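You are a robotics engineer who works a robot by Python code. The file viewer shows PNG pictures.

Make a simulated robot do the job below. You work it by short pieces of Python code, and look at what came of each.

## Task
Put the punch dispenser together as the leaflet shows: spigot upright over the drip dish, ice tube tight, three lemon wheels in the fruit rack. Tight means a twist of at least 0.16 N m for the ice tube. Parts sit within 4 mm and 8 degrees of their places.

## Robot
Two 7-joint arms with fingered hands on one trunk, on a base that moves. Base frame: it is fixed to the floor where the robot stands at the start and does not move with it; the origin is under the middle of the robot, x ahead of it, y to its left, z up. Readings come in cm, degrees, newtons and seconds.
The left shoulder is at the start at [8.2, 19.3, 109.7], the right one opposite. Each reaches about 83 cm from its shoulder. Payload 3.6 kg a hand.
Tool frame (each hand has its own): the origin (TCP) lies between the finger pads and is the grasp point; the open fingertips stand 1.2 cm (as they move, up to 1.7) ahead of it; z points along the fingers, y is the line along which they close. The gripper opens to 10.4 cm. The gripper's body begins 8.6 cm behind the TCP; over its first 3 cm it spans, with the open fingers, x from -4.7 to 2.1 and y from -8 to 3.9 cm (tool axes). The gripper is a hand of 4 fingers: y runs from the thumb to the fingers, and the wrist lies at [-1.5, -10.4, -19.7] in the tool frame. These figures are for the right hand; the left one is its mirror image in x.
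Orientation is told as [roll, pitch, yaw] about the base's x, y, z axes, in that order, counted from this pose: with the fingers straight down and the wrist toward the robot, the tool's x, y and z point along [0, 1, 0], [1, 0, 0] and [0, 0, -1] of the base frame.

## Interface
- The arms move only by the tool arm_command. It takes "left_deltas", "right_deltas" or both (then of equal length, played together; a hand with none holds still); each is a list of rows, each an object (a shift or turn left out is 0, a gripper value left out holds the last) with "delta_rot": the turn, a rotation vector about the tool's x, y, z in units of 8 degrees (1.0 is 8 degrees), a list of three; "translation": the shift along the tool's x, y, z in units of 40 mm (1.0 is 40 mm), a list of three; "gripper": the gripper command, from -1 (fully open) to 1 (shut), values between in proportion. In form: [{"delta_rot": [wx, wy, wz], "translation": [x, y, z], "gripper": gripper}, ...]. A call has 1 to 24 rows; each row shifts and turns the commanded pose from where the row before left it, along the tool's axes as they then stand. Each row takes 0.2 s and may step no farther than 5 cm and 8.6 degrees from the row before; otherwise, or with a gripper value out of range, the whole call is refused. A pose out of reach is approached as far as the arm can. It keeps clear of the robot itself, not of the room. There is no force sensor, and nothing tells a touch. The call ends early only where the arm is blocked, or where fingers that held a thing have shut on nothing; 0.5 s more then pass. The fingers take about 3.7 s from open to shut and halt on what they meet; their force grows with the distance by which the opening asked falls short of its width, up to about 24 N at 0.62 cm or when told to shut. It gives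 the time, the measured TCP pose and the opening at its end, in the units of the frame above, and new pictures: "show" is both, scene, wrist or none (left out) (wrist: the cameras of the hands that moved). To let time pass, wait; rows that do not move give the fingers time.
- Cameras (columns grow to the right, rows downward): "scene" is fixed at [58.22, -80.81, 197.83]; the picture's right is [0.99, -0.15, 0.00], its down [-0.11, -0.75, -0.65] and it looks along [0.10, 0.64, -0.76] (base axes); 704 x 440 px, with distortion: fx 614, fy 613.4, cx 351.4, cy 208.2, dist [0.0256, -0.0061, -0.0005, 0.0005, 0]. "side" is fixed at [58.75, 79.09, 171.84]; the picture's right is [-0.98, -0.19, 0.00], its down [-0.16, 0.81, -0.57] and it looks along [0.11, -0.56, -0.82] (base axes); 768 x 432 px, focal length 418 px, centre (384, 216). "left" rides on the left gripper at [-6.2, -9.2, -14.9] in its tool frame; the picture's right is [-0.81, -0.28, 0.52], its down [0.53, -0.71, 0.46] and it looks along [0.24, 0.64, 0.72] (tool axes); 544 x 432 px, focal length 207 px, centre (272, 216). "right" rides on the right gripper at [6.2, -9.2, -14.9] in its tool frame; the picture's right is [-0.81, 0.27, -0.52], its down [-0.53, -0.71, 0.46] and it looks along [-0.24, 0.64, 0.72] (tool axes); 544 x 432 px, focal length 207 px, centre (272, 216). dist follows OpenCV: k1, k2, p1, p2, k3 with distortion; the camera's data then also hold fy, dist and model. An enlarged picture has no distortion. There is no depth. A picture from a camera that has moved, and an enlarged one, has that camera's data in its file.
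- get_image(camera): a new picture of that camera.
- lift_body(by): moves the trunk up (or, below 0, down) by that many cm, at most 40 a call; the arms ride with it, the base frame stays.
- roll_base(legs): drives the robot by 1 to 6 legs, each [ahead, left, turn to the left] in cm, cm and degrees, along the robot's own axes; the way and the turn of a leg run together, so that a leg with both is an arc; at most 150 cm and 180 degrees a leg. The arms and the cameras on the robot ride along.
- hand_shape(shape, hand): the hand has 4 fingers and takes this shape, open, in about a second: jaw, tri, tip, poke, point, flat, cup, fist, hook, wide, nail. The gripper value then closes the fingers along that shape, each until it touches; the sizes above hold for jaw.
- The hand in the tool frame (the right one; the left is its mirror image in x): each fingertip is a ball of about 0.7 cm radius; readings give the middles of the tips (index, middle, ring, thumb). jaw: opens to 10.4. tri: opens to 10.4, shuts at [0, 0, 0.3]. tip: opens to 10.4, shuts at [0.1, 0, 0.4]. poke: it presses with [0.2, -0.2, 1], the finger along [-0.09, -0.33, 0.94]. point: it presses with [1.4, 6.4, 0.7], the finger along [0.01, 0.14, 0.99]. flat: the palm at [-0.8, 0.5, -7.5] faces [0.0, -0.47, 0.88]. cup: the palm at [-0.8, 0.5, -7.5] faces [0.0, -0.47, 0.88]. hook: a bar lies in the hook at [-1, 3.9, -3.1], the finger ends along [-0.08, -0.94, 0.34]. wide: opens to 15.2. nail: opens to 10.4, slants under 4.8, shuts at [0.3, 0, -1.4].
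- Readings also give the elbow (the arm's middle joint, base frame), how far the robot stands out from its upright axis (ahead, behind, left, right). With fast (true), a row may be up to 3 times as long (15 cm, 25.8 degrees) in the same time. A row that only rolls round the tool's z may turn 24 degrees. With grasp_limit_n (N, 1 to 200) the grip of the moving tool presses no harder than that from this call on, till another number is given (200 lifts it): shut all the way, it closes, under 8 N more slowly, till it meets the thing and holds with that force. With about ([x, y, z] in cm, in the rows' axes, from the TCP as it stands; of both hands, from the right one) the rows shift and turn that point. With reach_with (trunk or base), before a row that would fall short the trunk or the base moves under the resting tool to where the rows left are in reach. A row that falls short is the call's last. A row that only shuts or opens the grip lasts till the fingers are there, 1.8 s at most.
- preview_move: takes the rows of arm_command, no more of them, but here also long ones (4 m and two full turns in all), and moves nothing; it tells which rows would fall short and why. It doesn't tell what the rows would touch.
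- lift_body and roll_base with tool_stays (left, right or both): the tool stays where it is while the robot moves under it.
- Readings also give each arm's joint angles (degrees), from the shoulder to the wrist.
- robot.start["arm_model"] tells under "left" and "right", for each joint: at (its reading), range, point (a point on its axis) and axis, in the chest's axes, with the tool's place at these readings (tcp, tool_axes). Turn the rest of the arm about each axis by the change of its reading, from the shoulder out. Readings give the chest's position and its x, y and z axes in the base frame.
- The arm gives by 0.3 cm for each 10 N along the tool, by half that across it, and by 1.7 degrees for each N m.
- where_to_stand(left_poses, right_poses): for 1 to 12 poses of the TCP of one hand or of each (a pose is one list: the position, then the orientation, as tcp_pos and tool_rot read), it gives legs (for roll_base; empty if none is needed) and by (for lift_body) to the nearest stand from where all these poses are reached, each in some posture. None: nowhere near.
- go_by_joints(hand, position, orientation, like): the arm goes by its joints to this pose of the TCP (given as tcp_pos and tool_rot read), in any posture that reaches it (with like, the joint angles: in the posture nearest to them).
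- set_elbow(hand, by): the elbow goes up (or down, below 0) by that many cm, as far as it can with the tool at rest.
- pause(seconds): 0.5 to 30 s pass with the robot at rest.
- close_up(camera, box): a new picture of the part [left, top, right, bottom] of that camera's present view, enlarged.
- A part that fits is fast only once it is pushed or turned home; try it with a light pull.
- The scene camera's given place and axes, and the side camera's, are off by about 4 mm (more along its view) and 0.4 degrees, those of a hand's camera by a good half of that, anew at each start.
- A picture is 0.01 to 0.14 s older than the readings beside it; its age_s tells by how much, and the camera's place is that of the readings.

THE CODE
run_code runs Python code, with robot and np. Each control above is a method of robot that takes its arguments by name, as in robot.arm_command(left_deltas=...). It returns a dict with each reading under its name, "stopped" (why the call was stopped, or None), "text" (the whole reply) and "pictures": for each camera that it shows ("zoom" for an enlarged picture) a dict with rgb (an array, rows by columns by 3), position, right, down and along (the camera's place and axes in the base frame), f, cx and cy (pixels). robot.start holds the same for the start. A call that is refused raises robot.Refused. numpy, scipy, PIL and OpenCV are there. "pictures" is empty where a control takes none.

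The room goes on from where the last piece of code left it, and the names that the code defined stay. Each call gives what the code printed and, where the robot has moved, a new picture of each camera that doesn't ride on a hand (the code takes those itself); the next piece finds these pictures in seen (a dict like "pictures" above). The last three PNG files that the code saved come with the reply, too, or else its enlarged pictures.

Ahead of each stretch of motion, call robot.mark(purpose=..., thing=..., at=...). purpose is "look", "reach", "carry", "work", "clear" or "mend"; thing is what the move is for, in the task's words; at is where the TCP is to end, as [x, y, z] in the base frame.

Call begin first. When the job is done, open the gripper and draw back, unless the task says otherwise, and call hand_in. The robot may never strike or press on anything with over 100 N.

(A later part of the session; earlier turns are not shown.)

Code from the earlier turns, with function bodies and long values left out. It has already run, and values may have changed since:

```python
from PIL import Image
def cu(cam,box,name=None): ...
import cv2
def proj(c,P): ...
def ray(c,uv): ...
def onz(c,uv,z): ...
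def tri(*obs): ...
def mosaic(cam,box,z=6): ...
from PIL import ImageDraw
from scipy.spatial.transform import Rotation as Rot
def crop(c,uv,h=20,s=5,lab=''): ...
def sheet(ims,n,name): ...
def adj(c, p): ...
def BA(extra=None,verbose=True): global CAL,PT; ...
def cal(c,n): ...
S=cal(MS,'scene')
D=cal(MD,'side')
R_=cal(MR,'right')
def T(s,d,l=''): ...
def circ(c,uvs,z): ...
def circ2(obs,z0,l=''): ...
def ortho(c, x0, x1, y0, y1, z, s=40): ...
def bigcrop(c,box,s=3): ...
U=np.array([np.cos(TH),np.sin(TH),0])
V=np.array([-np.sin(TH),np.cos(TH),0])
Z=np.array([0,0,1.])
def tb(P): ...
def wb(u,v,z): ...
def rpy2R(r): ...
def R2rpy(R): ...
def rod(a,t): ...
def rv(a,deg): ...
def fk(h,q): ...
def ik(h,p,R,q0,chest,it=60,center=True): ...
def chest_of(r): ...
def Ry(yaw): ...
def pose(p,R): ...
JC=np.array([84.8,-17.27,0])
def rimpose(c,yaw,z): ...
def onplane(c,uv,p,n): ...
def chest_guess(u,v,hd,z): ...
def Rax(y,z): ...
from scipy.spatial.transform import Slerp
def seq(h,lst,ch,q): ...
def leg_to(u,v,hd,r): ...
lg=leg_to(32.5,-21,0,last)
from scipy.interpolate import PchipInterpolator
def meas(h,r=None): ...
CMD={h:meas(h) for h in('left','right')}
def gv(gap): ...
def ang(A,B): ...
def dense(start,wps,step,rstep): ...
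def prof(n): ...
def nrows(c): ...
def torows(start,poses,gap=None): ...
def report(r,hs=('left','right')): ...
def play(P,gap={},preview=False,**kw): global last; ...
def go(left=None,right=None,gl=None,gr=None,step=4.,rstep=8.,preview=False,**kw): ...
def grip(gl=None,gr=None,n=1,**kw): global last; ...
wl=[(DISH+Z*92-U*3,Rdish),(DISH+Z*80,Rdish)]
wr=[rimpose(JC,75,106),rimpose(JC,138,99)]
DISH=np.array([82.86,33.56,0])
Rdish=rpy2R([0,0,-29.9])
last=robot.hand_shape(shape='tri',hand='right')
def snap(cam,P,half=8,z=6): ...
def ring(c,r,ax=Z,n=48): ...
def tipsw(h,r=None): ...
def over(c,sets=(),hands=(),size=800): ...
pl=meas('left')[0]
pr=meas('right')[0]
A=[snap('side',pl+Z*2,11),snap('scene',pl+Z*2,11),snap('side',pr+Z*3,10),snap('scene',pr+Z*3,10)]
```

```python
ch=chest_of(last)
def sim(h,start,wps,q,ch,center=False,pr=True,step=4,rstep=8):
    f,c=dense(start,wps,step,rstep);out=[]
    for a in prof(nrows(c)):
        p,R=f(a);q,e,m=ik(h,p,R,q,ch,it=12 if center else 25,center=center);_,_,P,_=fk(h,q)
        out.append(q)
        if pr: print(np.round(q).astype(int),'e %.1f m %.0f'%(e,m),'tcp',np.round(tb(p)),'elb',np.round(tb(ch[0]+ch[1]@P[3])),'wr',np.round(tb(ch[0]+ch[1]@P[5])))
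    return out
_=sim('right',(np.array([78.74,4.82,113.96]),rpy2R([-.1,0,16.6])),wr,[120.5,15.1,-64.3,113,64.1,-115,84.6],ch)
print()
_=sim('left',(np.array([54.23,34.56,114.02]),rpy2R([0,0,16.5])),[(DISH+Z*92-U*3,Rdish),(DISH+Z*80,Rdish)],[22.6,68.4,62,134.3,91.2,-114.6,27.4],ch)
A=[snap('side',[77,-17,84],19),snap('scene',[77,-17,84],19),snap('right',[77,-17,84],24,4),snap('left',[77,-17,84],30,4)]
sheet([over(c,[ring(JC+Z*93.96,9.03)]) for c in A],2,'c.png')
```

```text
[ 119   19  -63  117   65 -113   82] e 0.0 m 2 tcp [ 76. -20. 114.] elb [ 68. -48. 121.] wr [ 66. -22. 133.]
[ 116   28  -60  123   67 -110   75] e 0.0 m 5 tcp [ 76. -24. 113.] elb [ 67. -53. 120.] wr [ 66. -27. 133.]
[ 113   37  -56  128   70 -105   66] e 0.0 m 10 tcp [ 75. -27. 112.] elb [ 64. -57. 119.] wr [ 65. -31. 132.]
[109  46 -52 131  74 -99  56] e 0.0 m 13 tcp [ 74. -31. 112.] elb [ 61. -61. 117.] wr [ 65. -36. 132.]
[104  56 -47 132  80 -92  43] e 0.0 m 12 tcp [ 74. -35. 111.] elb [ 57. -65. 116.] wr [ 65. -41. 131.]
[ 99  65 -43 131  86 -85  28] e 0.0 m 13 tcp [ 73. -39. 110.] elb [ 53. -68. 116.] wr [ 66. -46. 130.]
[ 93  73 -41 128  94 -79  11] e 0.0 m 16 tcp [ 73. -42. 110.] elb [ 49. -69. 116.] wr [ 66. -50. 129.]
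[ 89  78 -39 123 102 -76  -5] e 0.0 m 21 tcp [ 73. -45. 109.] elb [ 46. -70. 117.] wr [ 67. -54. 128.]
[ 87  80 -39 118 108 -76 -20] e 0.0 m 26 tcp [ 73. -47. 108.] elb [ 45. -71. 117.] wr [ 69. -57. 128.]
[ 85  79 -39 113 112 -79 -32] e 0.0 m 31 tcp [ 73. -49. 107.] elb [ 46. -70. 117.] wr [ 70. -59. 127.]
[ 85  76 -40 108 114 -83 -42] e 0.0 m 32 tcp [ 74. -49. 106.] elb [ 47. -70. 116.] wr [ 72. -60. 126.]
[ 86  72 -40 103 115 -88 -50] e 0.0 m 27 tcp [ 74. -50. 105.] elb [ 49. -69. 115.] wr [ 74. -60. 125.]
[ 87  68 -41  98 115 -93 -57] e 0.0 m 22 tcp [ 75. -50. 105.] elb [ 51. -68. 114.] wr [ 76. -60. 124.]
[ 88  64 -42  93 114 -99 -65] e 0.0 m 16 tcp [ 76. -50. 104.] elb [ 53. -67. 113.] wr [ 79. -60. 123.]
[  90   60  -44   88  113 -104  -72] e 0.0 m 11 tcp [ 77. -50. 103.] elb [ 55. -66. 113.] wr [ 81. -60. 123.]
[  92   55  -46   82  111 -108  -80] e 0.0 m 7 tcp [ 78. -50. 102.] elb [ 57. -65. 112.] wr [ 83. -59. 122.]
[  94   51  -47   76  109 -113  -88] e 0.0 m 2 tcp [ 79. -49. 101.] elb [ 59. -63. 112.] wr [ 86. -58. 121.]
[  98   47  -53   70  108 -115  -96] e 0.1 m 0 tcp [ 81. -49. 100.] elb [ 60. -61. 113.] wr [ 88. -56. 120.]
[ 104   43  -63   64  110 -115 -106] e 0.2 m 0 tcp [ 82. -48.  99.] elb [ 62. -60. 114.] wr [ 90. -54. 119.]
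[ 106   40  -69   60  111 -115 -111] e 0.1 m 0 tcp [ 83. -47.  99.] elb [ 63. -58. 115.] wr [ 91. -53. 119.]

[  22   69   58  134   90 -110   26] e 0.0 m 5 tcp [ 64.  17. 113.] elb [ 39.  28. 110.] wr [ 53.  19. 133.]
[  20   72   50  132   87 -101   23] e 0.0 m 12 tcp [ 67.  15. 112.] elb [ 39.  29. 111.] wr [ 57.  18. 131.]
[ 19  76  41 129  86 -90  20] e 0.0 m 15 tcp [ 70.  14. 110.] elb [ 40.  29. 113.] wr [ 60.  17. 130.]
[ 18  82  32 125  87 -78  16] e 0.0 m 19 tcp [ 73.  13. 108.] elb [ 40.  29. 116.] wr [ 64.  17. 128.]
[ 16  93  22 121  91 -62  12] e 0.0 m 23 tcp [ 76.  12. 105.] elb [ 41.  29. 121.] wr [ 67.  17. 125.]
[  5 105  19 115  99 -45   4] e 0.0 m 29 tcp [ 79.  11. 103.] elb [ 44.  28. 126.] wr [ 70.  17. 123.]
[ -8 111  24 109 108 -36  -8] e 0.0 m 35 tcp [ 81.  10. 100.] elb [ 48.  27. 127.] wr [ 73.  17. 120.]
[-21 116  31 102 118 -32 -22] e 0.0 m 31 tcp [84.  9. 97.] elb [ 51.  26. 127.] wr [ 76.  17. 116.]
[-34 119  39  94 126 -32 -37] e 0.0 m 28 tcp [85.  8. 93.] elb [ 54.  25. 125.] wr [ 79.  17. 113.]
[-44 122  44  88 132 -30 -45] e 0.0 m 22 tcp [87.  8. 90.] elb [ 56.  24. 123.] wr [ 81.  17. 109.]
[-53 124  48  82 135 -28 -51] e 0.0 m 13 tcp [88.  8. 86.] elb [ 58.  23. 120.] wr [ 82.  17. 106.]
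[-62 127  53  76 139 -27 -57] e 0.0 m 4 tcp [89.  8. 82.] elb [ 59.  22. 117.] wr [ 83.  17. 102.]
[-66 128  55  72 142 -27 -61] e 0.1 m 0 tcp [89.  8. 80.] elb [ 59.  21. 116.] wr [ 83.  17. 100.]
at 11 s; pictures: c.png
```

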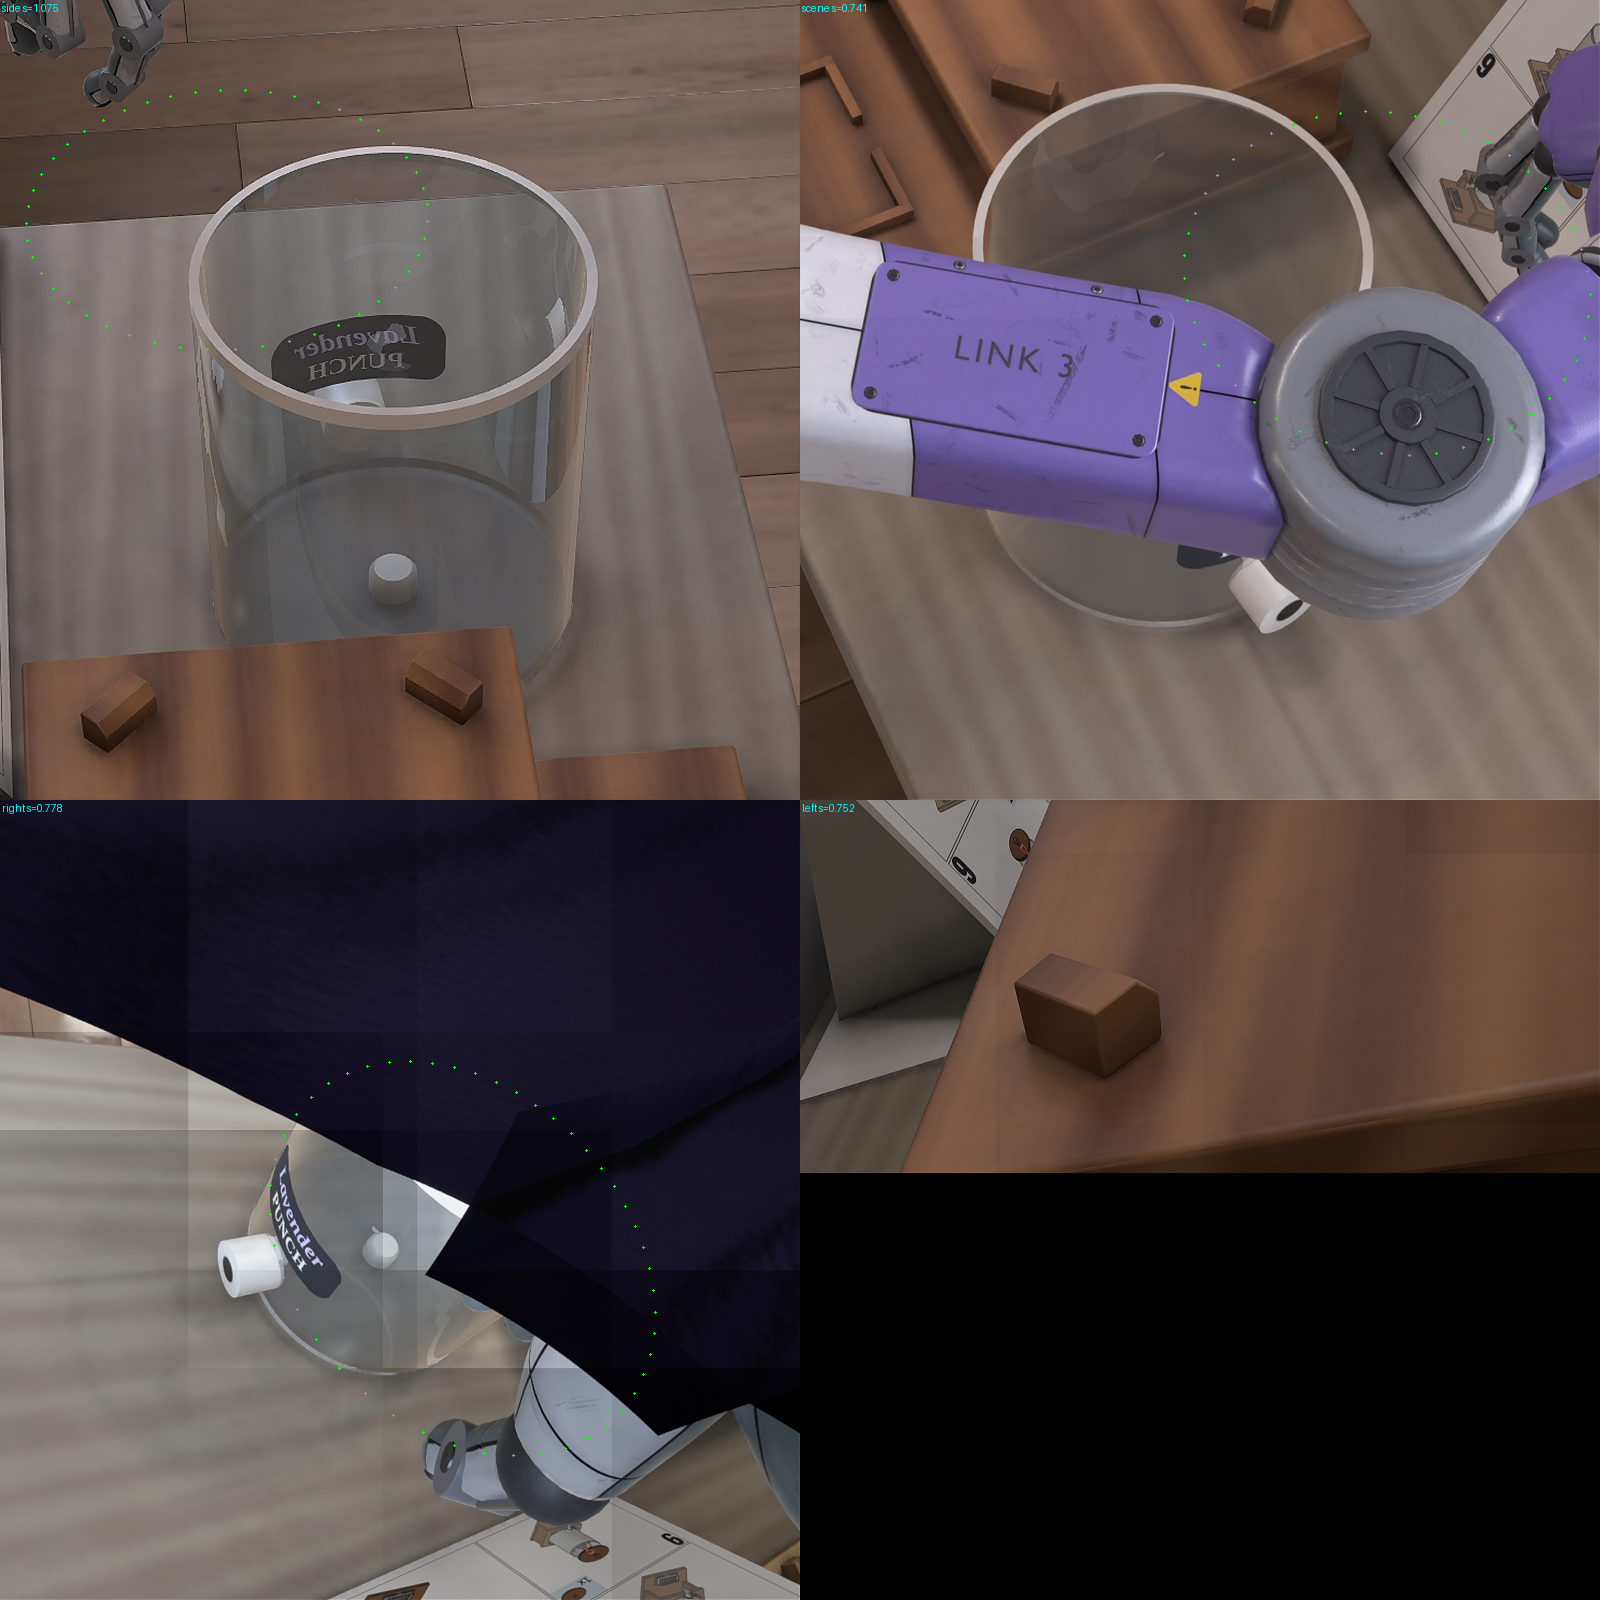

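```python
def px(c,uv,o=(0,0)): return (np.array(uv,float)-o)/c['s']
x=circ2([(A[0],px(A[0],[(188,283),(394,146),(599,283),(394,415)])),(A[1],px(A[1],[(972,240),(1166,83),(1373,255)],(800,0)))],94,'rim')
print(tri((A[0],px(A[0],(394,567))),(A[2],px(A[2],(386,1246),(0,800)))))
P,e=tri((A[1],px(A[1],(1289,609),(800,0))),(A[2],px(A[2],(228,1269),(0,800))));print(P,e,np.degrees(np.arctan2(P[1]-x[1],P[0]-x[0])),np.hypot(P[1]-x[1],P[0]-x[0]))
JC=np.array([x[0],x[1],0]);print(tb(JC))
FR=np.mean([PT[k] for k in('fNL','fFL','fNR','fFR')],0)*[1,1,0];print(FR,tb(FR))
sheet([ortho(D,53,68,-2,13,76.5,54),ortho(S,53,68,-2,13,76.5,54),ortho(D,63,90,-3,24,84.8,30),ortho(S,63,90,-3,24,84.8,30)[:810,:810]],2,'c.png')
ql=last['left_joint angles']
_=sim('left',(DISH+Z*75.9,Rdish),[(DISH+Z*84-U*3,Rdish),(wb(66,10,88),Ry(-25)),(FR+Z*86,Ry(0)),(FR+Z*79,Ry(0))],ql,ch)
```

```text
rim [ 76.12 -14.24  94.29   8.96] 0.54
(array([ 76.24, -14.51,  76.4 ]), [0.44, 0.44])
[ 80.04 -24.88  77.7 ] [0.09, 0.09] -69.76715623048986 11.33242171785791
[ 68.75 -35.64   0.  ]
[60.27  5.52  0.  ] [ 59.29 -12.14   0.  ]
[-66 131  51  70 151 -24 -69] e 1.5 m 0 tcp [89.  8. 78.] elb [ 60.  20. 116.] wr [83. 17. 98.]
[-58 128  45  78 148 -23 -64] e 0.0 m 8 tcp [88.  8. 81.] elb [ 59.  22. 119.] wr [ 82.  17. 101.]
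[-47 124  36  88 144 -20 -57] e 0.0 m 19 tcp [85.  8. 84.] elb [ 57.  23. 122.] wr [ 79.  17. 104.]
[-35 122  23 100 139 -13 -48] e 0.0 m 25 tcp [82.  9. 86.] elb [ 55.  24. 125.] wr [ 75.  17. 105.]
[-23 121   9 109 135  -7 -42] e 0.0 m 26 tcp [78.  9. 86.] elb [ 53.  25. 127.] wr [ 71.  17. 106.]
[-12 122  -5 117 134   0 -40] e 0.0 m 25 tcp [74. 10. 87.] elb [ 51.  25. 129.] wr [ 67.  17. 107.]
[ -3 123 -18 125 135   6 -39] e 0.0 m 19 tcp [71. 10. 88.] elb [ 49.  25. 132.] wr [ 63.  17. 107.]
[  2 127 -28 133 136  15 -39] e 0.0 m 11 tcp [67. 11. 88.] elb [ 48.  24. 134.] wr [ 58.  17. 108.]
[ -5 134 -26 141 146  30 -39] e 0.0 m 3 tcp [65.  8. 88.] elb [ 52.  22. 135.] wr [ 56.  13. 108.]
[-13 139 -18 144 156  42 -41] e 3.5 m 0 tcp [64.  4. 88.] elb [ 55.  20. 135.] wr [ 56.  10. 107.]
[-20 145 -10 144 164  54 -38] e 8.8 m 0 tcp [63.  1. 88.] elb [ 59.  16. 134.] wr [ 57.   7. 107.]
[-26 147   1 144 164  65 -39] e 13.8 m 0 tcp [62. -3. 87.] elb [ 61.  15. 132.] wr [ 58.   3. 106.]
[-39 138  23 144 164  83 -58] e 23.0 m 0 tcp [61. -7. 87.] elb [ 61.  18. 126.] wr [ 58.  -2. 105.]
[-66 126  67 144 164 115 -79] e 36.5 m 0 tcp [ 60. -10.  87.] elb [ 59.  22. 117.] wr [ 60.  -6. 109.]
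[-66 142  79 144 164 115 -82] e 41.3 m 0 tcp [ 59. -12.  85.] elb [ 65.  15. 117.] wr [ 59. -13. 114.]
[-66 145  56 144 164 115 -62] e 31.3 m 0 tcp [ 59. -12.  81.] elb [ 65.  14. 116.] wr [ 56. -11. 105.]
[-66 147  48 144 164 113 -56] e 27.8 m 0 tcp [ 59. -12.  79.] elb [ 65.  13. 115.] wr [ 55. -10. 103.]
at 11 s; pictures: c.png
```

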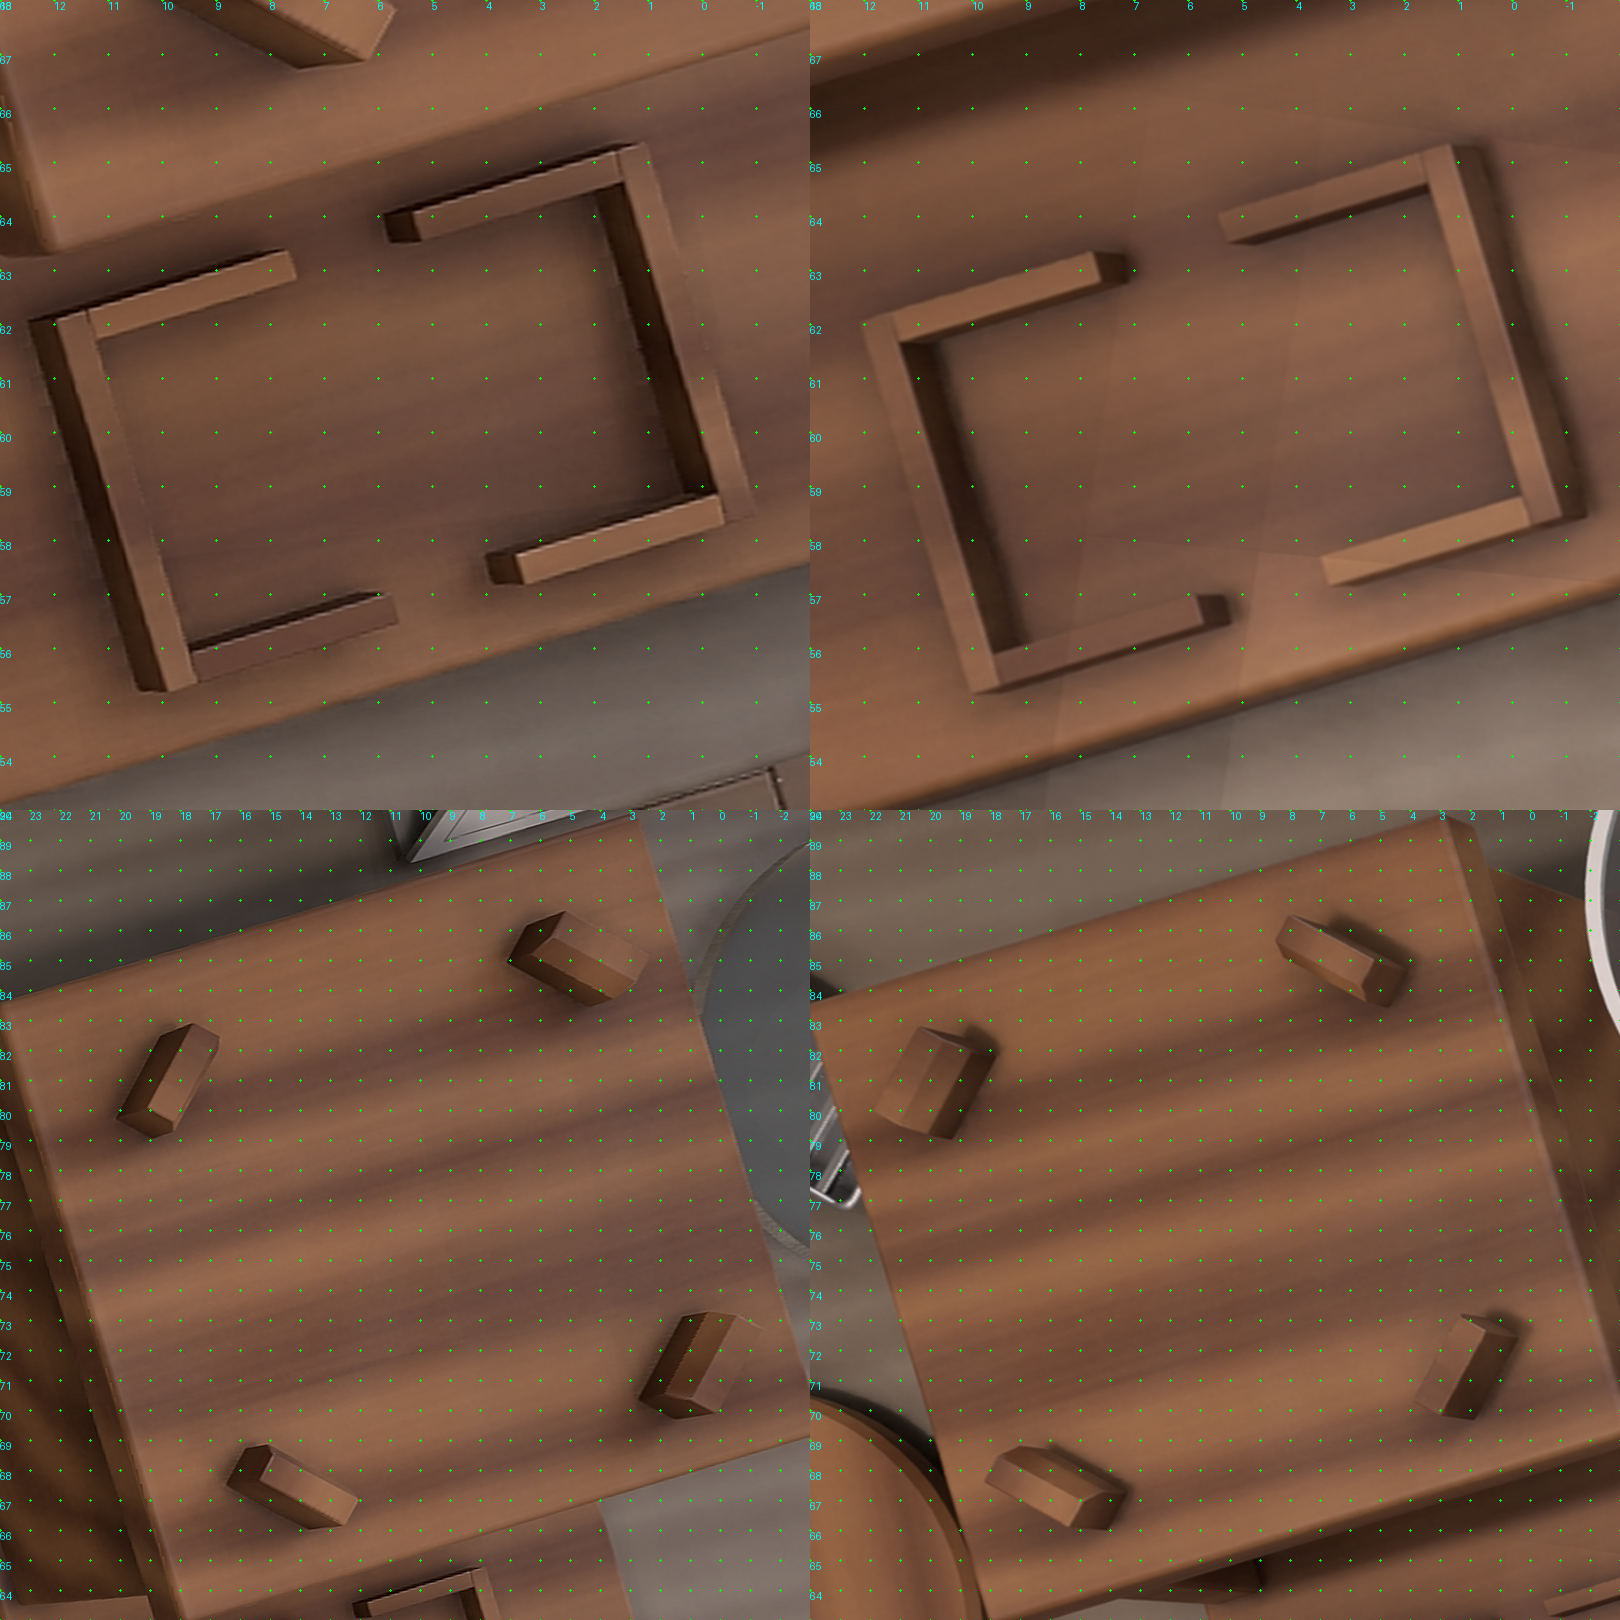

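```python
ST=np.array([[62.92,17.89,84.78],[83.47,24.1,84.82],[69.34,-3.42,84.73],[89.87,2.82,84.77],[52.4,14.66,75.65],[58.81,-6.58,75.55]]+[PT[k] for k in PT])
print(circ(A[0],px(A[0],[(188,283),(394,146),(599,283),(394,415)]),93.96),circ(A[1],px(A[1],[(972,240),(1166,83),(1373,255)],(800,0)),93.96))
print(onz(A[0],px(A[0],(394,567)),76),onz(A[2],px(A[2],(386,1246),(0,800)),76))
for c in A: print({k:v for k,v in c['raw'].items() if k!='rgb'})
B=[snap('side',[77,-2,80],28),snap('scene',[77,-2,80],28)]
sheet([over(c,[ring(JC+Z*93.96,9.03),ST],size=1000) for c in B],2,'c.png')
```

```text
(array([ 76.69, -14.62]), np.float64(9.02790768293916)) (array([ 75.63, -14.23]), np.float64(9.032927454644256))
[ 76.66 -14.57  76.  ] [ 75.56 -14.5   76.  ]
{'position': array([ 58.75,  79.09, 171.84]), 'right': array([-0.98, -0.19,  0.  ]), 'down': array([-0.16,  0.81, -0.57]), 'along': array([ 0.11, -0.56, -0.82]), 'f': 2505.0, 'cx': 366.0, 'cy': 966.0}
{'position': array([ 58.22, -80.81, 197.83]), 'right': array([ 0.99, -0.15,  0.  ]), 'down': array([-0.11, -0.75, -0.65]), 'along': array([ 0.1 ,  0.64, -0.76]), 'f': 3684.0, 'cx': 284.39999999999986, 'cy': -148.80000000000007}
{'position': array([ 98.3 , -30.48, 113.9 ]), 'right': array([0.09, 0.85, 0.52]), 'down': array([ 0.87,  0.18, -0.46]), 'along': array([-0.48,  0.5 , -0.72]), 'f': 826.4, 'cx': 648.0, 'cy': 568.0}
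{'position': array([71.71, 32.88, 94.96]), 'right': array([-0.64, -0.57, -0.52]), 'down': array([-0.35,  0.82, -0.46]), 'along': array([ 0.68, -0.11, -0.72]), 'f': 826.4, 'cx': -24.0, 'cy': 864.0}
at 11 s; pictures: c.png
```

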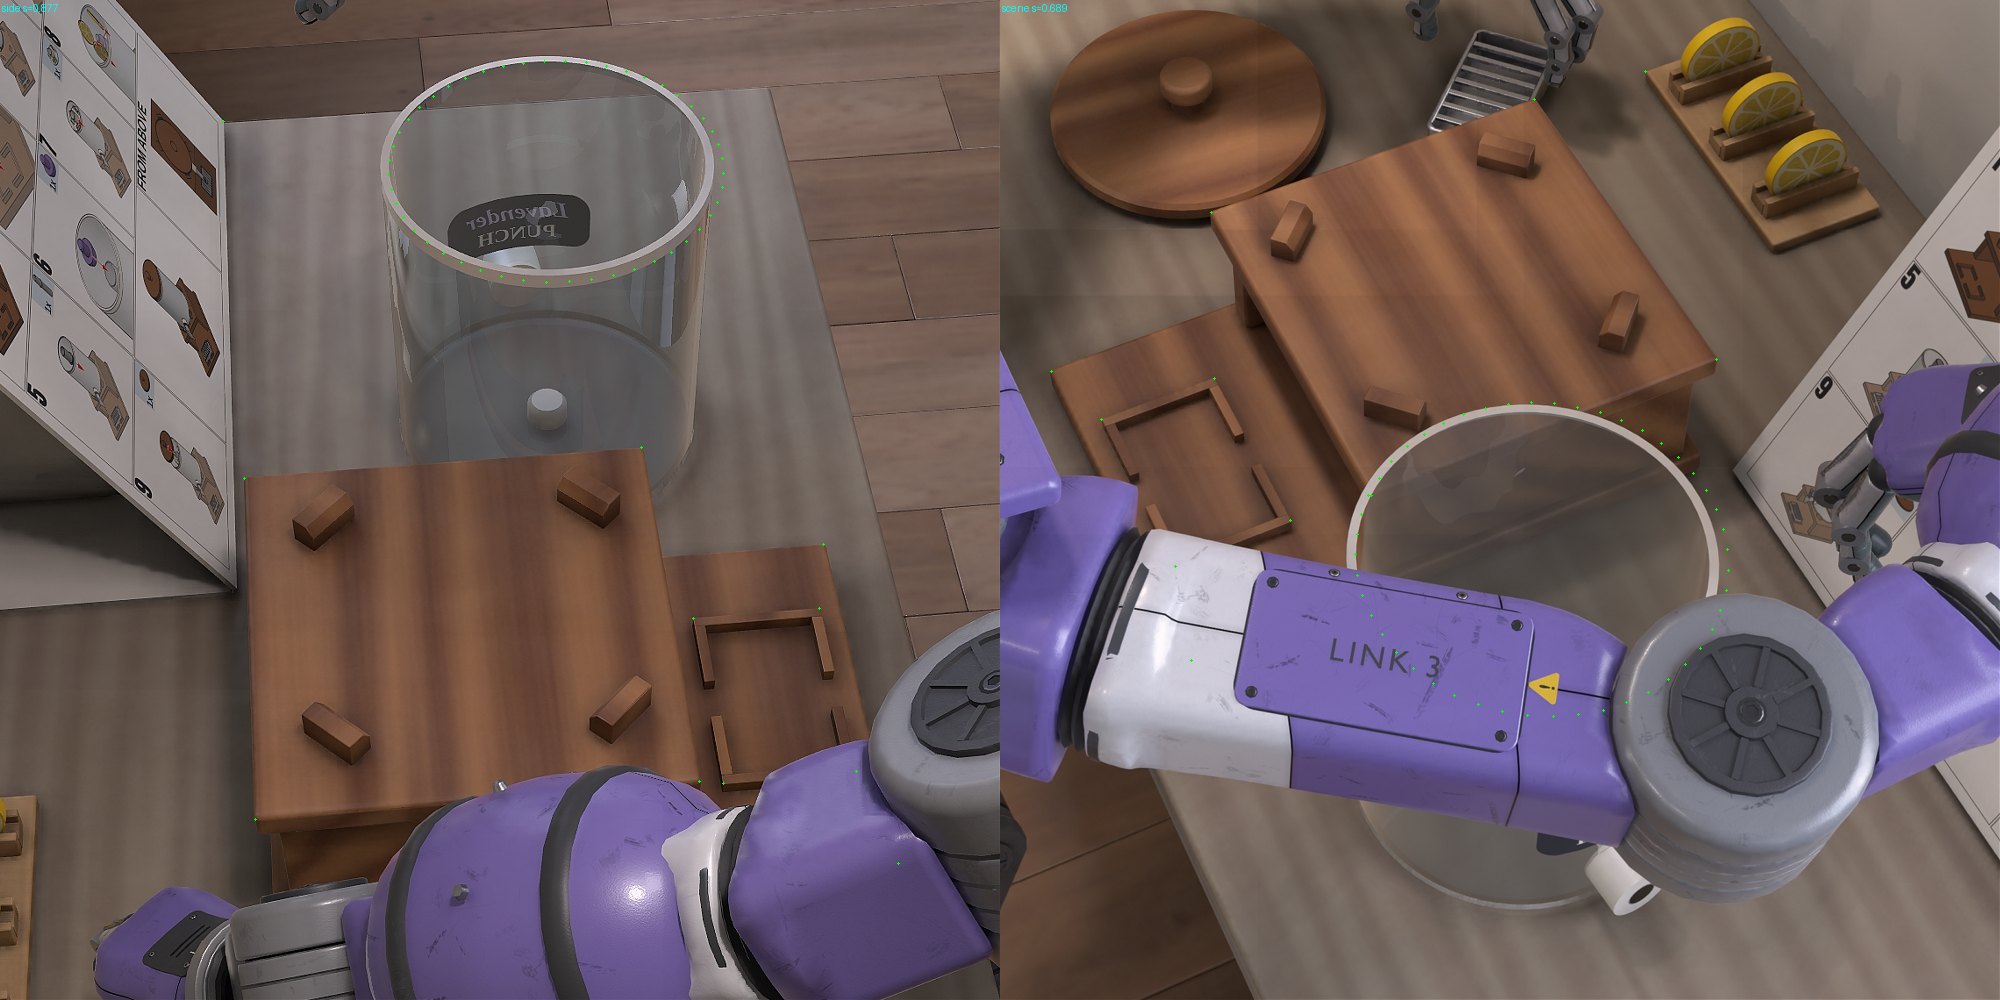

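```python
def jpath(h,q0,q1,ch,n=9):
    for a in np.linspace(0,1,n):
        q=np.array(q0)+(np.array(q1)-q0)*a;t,R,P,_=fk(h,q)
        print(np.round(q).astype(int),'tcp',np.round(tb(ch[0]+ch[1]@t)),'rpy',np.round(R2rpy(ch[1]@R)),'elb',np.round(tb(ch[0]+ch[1]@P[3])),'wr',np.round(tb(ch[0]+ch[1]@P[5])))
go(left=[(DISH+Z*75.95,Rdish),(DISH+Z*89-U*4,Rdish)],preview=True)
qs=sim('left',CMD['left'],[(DISH+Z*75.95,Rdish),(DISH+Z*89-U*4,Rdish)],ql,ch)
for like in([20,45,-50,130,60,-60,0],[40,60,-70,135,0,-30,20],[30,40,-60,135,-30,-60,40],[60,55,-90,135,100,30,-60]):
    q1,e,m=ik('left',FR+Z*90,Ry(0),like,ch,center=False);print(q1,e,m)
    jpath('left',qs[-1],q1,ch,7)
```

```text
6 rows: every row is in reach
left fingertips at the last pose, as now bent (base frame): [[82.4, 29.3, 88.7], [83.3, 30.8, 88.7], [79.6, 34.8, 94.6], [75.0, 34.6, 88.8]]
[-66 131  52  70 150 -25 -68] e 1.2 m 0 tcp [89.  8. 78.] elb [ 60.  20. 116.] wr [83. 17. 99.]
[-66 131  48  70 157 -23 -74] e 1.0 m 0 tcp [88.  8. 77.] elb [ 60.  20. 116.] wr [83. 17. 97.]
[-58 128  42  78 154 -22 -69] e 0.0 m 8 tcp [87.  8. 80.] elb [ 59.  22. 119.] wr [ 81.  17. 100.]
[-48 127  36  85 151 -21 -64] e 0.0 m 13 tcp [86.  8. 84.] elb [ 58.  22. 122.] wr [ 80.  17. 104.]
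[-39 125  30  90 149 -22 -59] e 0.0 m 15 tcp [85.  8. 87.] elb [ 57.  23. 124.] wr [ 79.  17. 107.]
[-35 125  28  92 148 -23 -57] e 0.0 m 16 tcp [85.  8. 89.] elb [ 56.  23. 126.] wr [ 79.  17. 109.]
[  19.9    18.13  -43.04  144.    -20.16 -115.     34.05] 10.186368914636752 0.0
[-35 125  28  92 148 -23 -57] tcp [85.  8. 89.] rpy [  0.  -0. -30.] elb [ 56.  23. 126.] wr [ 79.  17. 109.]
[-26 107  16 101 120 -38 -42] tcp [70. 17. 83.] rpy [ -8.  16. -30.] elb [ 48.  28. 123.] wr [ 70.  23. 105.]
[-17  89   4 110  92 -54 -27] tcp [57. 19. 78.] rpy [-15.  31. -33.] elb [ 40.  30. 117.] wr [62. 23. 99.]
[ -7  72  -8 118  64 -69 -12] tcp [49. 15. 73.] rpy [-15.  41. -33.] elb [ 35.  28. 109.] wr [57. 16. 94.]
[  2  54 -20 127  36 -84   4] tcp [49.  8. 71.] rpy [ -2.  43. -22.] elb [ 33.  23. 100.] wr [55.  6. 92.]
[  11   36  -31  135    8 -100   19] tcp [54. -2. 73.] rpy [13. 31. -2.] elb [34. 16. 93.] wr [54. -5. 95.]
[  20   18  -43  144  -20 -115   34] tcp [ 59. -10.  82.] rpy [12. 11. 20.] elb [37.  6. 88.] wr [ 53. -13. 103.]
[  22.29   20.69  -44.73  144.    -18.18 -115.     37.89] 9.92659019336088 0.0
[-35 125  28  92 148 -23 -57] tcp [85.  8. 89.] rpy [  0.  -0. -30.] elb [ 56.  23. 126.] wr [ 79.  17. 109.]
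[-25 108  15 101 120 -38 -41] tcp [70. 17. 83.] rpy [ -8.  17. -30.] elb [ 48.  28. 123.] wr [ 70.  23. 105.]
[-16  90   3 110  93 -54 -26] tcp [57. 19. 78.] rpy [-16.  31. -32.] elb [ 41.  30. 117.] wr [62. 23. 99.]
[ -6  73  -9 118  65 -69 -10] tcp [50. 15. 73.] rpy [-15.  41. -31.] elb [ 36.  28. 109.] wr [57. 16. 94.]
[  3  55 -21 127  37 -84   6] tcp [49.  8. 71.] rpy [ -2.  43. -20.] elb [ 33.  24. 101.] wr [55.  6. 93.]
[  13   38  -33  135   10 -100   22] tcp [54. -1. 74.] rpy [13. 31. -0.] elb [35. 16. 93.] wr [54. -5. 96.]
[  22   21  -45  144  -18 -115   38] tcp [ 60. -10.  82.] rpy [12. 10. 20.] elb [38.  8. 89.] wr [ 53. -13. 103.]
[  18.72   16.77  -42.22  144.    -21.16 -115.     32.07] 10.337547338112227 0.0
[-35 125  28  92 148 -23 -57] tcp [85.  8. 89.] rpy [  0.  -0. -30.] elb [ 56.  23. 126.] wr [ 79.  17. 109.]
[-26 107  16 101 120 -38 -42] tcp [70. 17. 83.] rpy [ -8.  16. -31.] elb [ 48.  28. 122.] wr [ 70.  23. 105.]
[-17  89   4 110  92 -54 -28] tcp [57. 19. 77.] rpy [-15.  31. -33.] elb [ 40.  30. 116.] wr [62. 23. 99.]
[ -8  71  -7 118  63 -69 -13] tcp [49. 15. 73.] rpy [-15.  40. -34.] elb [ 35.  28. 108.] wr [57. 16. 94.]
[  1  53 -19 127  35 -84   2] tcp [49.  8. 70.] rpy [ -2.  42. -23.] elb [ 32.  23. 100.] wr [54.  6. 92.]
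[  10   35  -31  135    7 -100   17] tcp [54. -2. 73.] rpy [13. 31. -2.] elb [33. 15. 93.] wr [54. -5. 95.]
[  19   17  -42  144  -21 -115   32] tcp [ 59. -10.  82.] rpy [12. 11. 20.] elb [36.  6. 88.] wr [ 53. -13. 103.]
[  21.     19.36  -43.83  144.    160.75  115.   -144.14] 10.070456813158554 0.0
[-35 125  28  92 148 -23 -57] tcp [85.  8. 89.] rpy [  0.  -0. -30.] elb [ 56.  23. 126.] wr [ 79.  17. 109.]
[-25 107  16 101 150   0 -72] tcp [84. 18. 88.] rpy [ 13. -13. -16.] elb [ 48.  28. 123.] wr [ 70.  23. 105.]
[-16  90   4 110 152  23 -86] tcp [80. 23. 85.] rpy [ 21. -21.  -1.] elb [ 41.  30. 117.] wr [62. 23. 99.]
[  -7   72   -8  118  154   46 -101] tcp [74. 22. 81.] rpy [ 23. -22.  15.] elb [ 35.  28. 109.] wr [57. 16. 94.]
[   2   55  -20  127  157   69 -115] tcp [69. 15. 77.] rpy [ 22. -16.  27.] elb [ 33.  23. 100.] wr [55.  6. 92.]
[  12   37  -32  135  159   92 -130] tcp [64.  2. 77.] rpy [18. -3. 30.] elb [34. 16. 93.] wr [54. -5. 96.]
[  21   19  -44  144  161  115 -144] tcp [ 59. -10.  82.] rpy [12. 10. 20.] elb [37.  7. 89.] wr [ 53. -13. 103.]
at 11 s; pictures: scene, side
```

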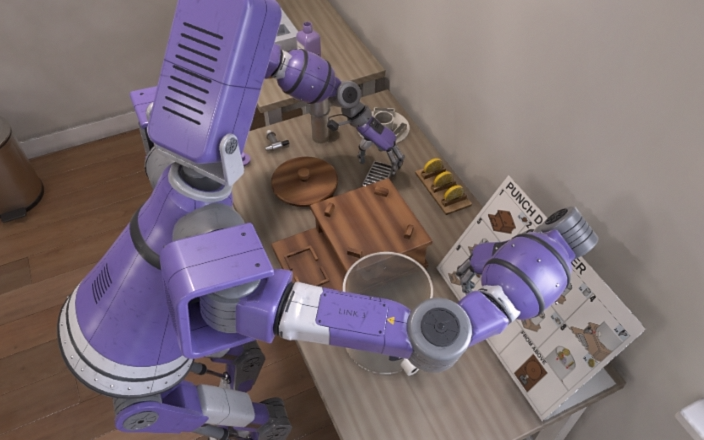

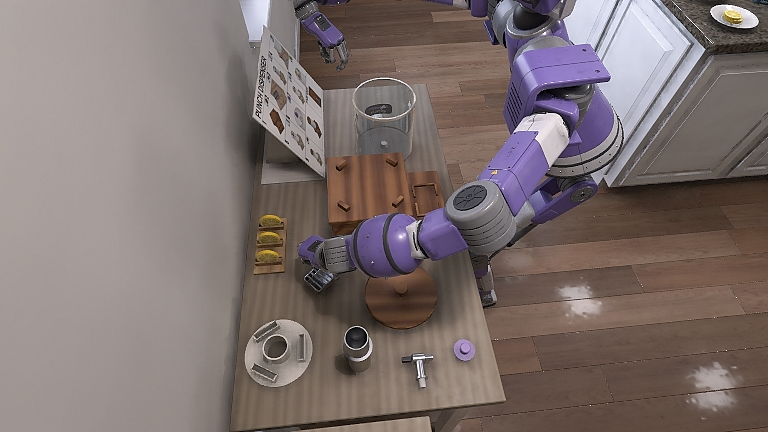

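```python
import time
def simq(h,start,wps,q,ch):
    f,c=dense(start,wps,4,8);worst=0;mm=99
    for a in prof(nrows(c)):
        p,R=f(a);q,e,m=ik(h,p,R,q,ch,it=5,center=False);worst=max(worst,e)
        if e>4: break
    return q,worst,m
rng=np.random.default_rng(0);res=[];t0=time.time()
q0=qs[1]
for i in range(350):
    x=rng.uniform([54,8,83,-70,-25,-25],[72,24,98,20,25,25])
    wps=[(DISH+Z*83-U*3,Rdish),(wb(*x[:3]),rv(U,x[4])@rv(V,x[5])@Ry(x[3])),(FR+Z*80-U*1+V*8,Ry(0)),(FR+Z*79,Ry(0))]
    q,w,m=simq('left',(DISH+Z*75.95,Rdish),wps,q0,ch)
    res.append((w,m,x,q))
res.sort(key=lambda r:r[0]);print(time.time()-t0)
for r in res[:12]: print(round(r[0],2),round(r[1]),r[2],np.round(r[3]))
```

```text
10.291429996490479
4.0 0 [ 70.73  13.19  87.8  -67.32  10.05 -19.6 ] [-40. 112.   3. 144. 164.  59. -77.]
4.02 0 [57.12 17.38 97.38 -5.51 24.03  3.73] [ 16. 147. -44. 144. 155.  26. -49.]
4.02 0 [ 70.86  14.2   85.47   8.92  19.74 -22.59] [-56. 118.  14. 144. 163.  82. -60.]
4.04 0 [ 55.51  13.17  96.91 -27.46  19.77  -2.02] [ 24. 144. -47. 144. 138.  14. -51.]
4.04 0 [ 66.81  21.51  93.17 -36.81   3.79   3.17] [-28. 123. -10. 144. 164.  55. -57.]
4.04 0 [ 64.79   8.45  88.1  -69.98  -0.87   5.4 ] [-38. 135.  -5. 144. 156.  59. -48.]
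4.04 0 [69.48 20.23 87.92 14.02 18.02 -5.6 ] [-36. 142. -11. 144. 164.  74. -31.]
4.04 0 [ 66.9   18.34  92.17 -63.37 -12.68   3.72] [-16.  41.   4. 144.  18. -62.  25.]
4.04 0 [ 70.03  11.58  90.34 -54.71 -13.1    5.67] [-15.  46.   1. 144.  17. -62.  32.]
4.05 0 [ 64.87  16.24  95.49 -11.29 -12.57  21.71] [-24. 139. -16. 144. 161.  49. -31.]
4.05 0 [ 60.86  11.9   87.42 -32.21  23.11  -2.06] [-13. 146. -30. 144. 152.  46. -60.]
4.06 0 [59.33 19.61 93.32 13.09 13.25 -5.61] [ 20. 136. -57. 144. 150.  41. -43.]
at 11 s; pictures: none, as the robot has not moved
```

```python
robot.mark(purpose='reach',thing='drip dish',at=[82.9,33.6,75.9])
go(left=[(DISH+Z*75.85,Rdish)],step=2)
if np.linalg.norm(meas('left')[0]-CMD['left'][0])<.35:
    grip(gl=4.5,grasp_limit_n=10)
A=[snap('scene',DISH+Z*77,8),snap('left',DISH+Z*77,9),snap('side',[72,-14,84],19),snap('scene',[72,-14,84],19)]
sheet([over(c,hands=['left']) for c in A],2,'c.png')
```

```text
t 11.9 stopped None chest [40.92, -9.43, 119.47]
left pos [82.63 33.38 76.43] tb [88.75  8.07 76.43] rot [0.0, -0.2, -29.9] gap 7.43 err [-0.23 -0.18  0.58] [-0.1  -0.17  0.  ]
   q [-66.4, 133.5, 45.7, 67.7, 163.9, -23.3, -78.7] elb [ 61.42  19.65 115.1 ] tips [[-0.92, 4.44, 0.37], [0.8, 4.43, 0.39], [2.53, -0.74, -5.45], [-0.02, -4.6, 0.32]]
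['left hand out of reach, approached as far as the arm can: row 4 (row 4: joint 1, 5 at its end (1 is at the shoulder); short by 0.4 cm and 0.0 degrees)', "left joints allow a turn about the tool's z of: [0.0, -30.0]"]
at 12 s; pictures: scene, side, c.png
```

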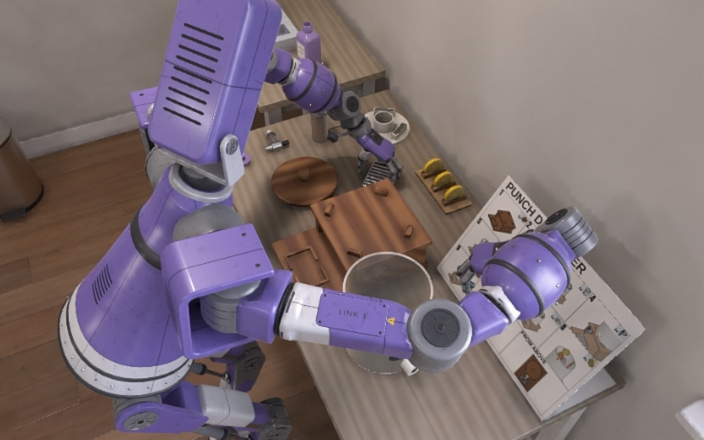

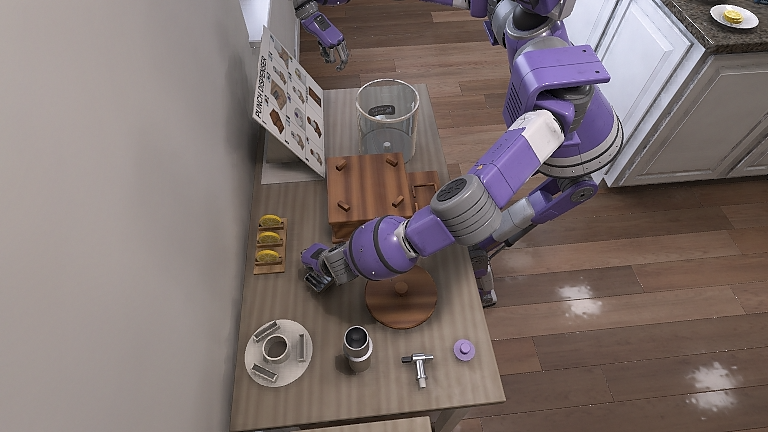

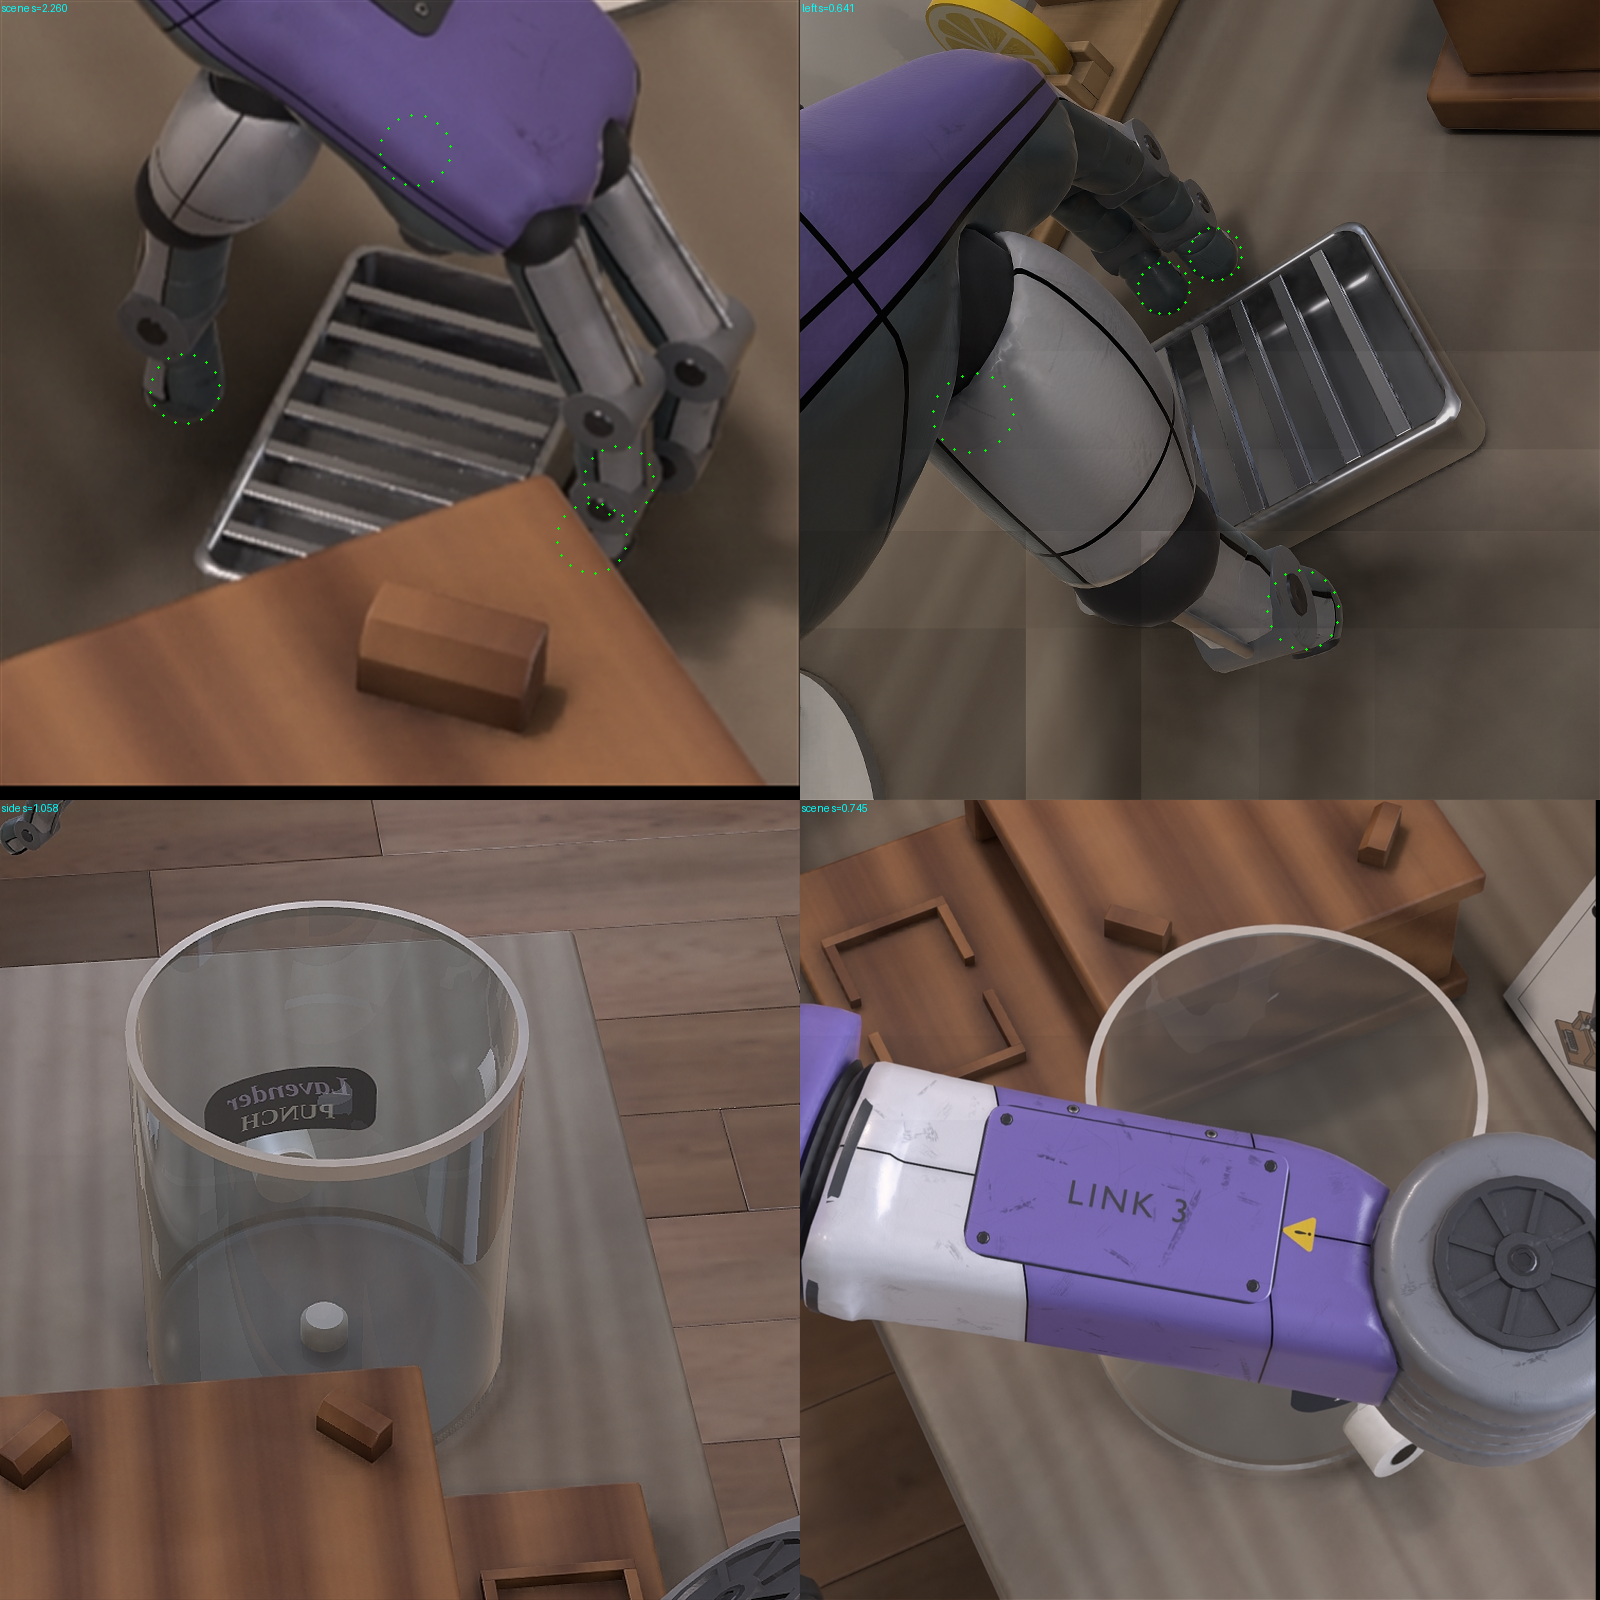

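```python
x=circ2([(A[2],px(A[2],[(125,1034),(327,900),(529,1032),(323,1167)],(0,800))),(A[3],px(A[3],[(1086,1085),(1281,924),(1488,1095)],(800,800)))],94,'rim')
JC=np.array([x[0],x[1],0])
def cmdcheck(h):
    r=robot.preview_move(**{h+'_deltas':[{'translation':[0,0,0]}]})
    T_=np.array([v for k,v in r.items() if 'fingertips' in k][0])
    p,R=CMD[h];return (T_-(p+np.array(last[h+'_fingertips'])@R.T)).mean(0)
def sync(*hs):
    for h in hs or('left','right'): CMD[h]=meas(h)
print(cmdcheck('left'),cmdcheck('right'))
last=robot.lift_body(by=-0.6);sync();report(last)
print(cmdcheck('left'),cmdcheck('right'))
if abs(meas('left')[0][2]-75.85)<.2:
    grip(gl=4.5,grasp_limit_n=10)
A=[snap('scene',DISH+Z*77,8),snap('left',DISH+Z*77,9)]
sheet([over(c,hands=['left']) for c in A],2,'c.png')
```

```text
rim [ 75.63 -14.25  93.97   9.02] 0.04
[-0.1  -0.16  0.56] [-0.12  0.02  0.08]
t 12.8 stopped None chest [41.01, -9.41, 118.76]
left pos [82.82 33.51 75.78] tb [88.97  8.14 75.78] rot [0.0, -0.3, -29.9] gap 7.43 err [0. 0. 0.] [0. 0. 0.]
   q [-66.2, 133.5, 45.9, 67.6, 163.7, -23.2, -78.6] elb [ 61.15  19.54 114.52] tips [[-0.92, 4.44, 0.37], [0.8, 4.43, 0.39], [2.53, -0.74, -5.45], [-0.02, -4.6, 0.32]]
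right pos [ 92.64 -21.08  98.51] tb [ 82.59 -46.96  98.51] rot [-0.2, 0.0, 155.0] gap 3.6 err [0. 0. 0.] [0. 0. 0.]
   q [106.9, 41.0, -68.7, 61.1, 111.0, -115.0, -110.2] elb [ 63.14 -58.81 114.75] tips [[0.93, 2.51, 0.39], [-0.92, 2.4, 0.29], [-2.52, -0.69, -5.51], [-0.06, -2.39, 0.27]]
[-0.05 -0.12  0.02] [ 0.    0.08 -0.03]
t 14.1 stopped None chest [41.03, -9.41, 118.76]
left pos [82.84 33.49 75.77] tb [88.98  8.12 75.77] rot [0.0, -0.2, -29.9] gap 5.28 err [ 0.02 -0.02 -0.01] [ 0.05  0.09 -0.  ]
   q [-66.2, 133.5, 45.9, 67.6, 163.7, -23.2, -78.6] elb [ 61.15  19.54 114.52] tips [[-0.93, 3.4, 0.4], [0.89, 3.34, 0.41], [2.5, -0.7, -6.05], [-0.02, -3.47, 0.33]]
["left joints allow a turn about the tool's z of: [0.0, -30.0]"]
at 14 s; pictures: scene, side, c.png
```

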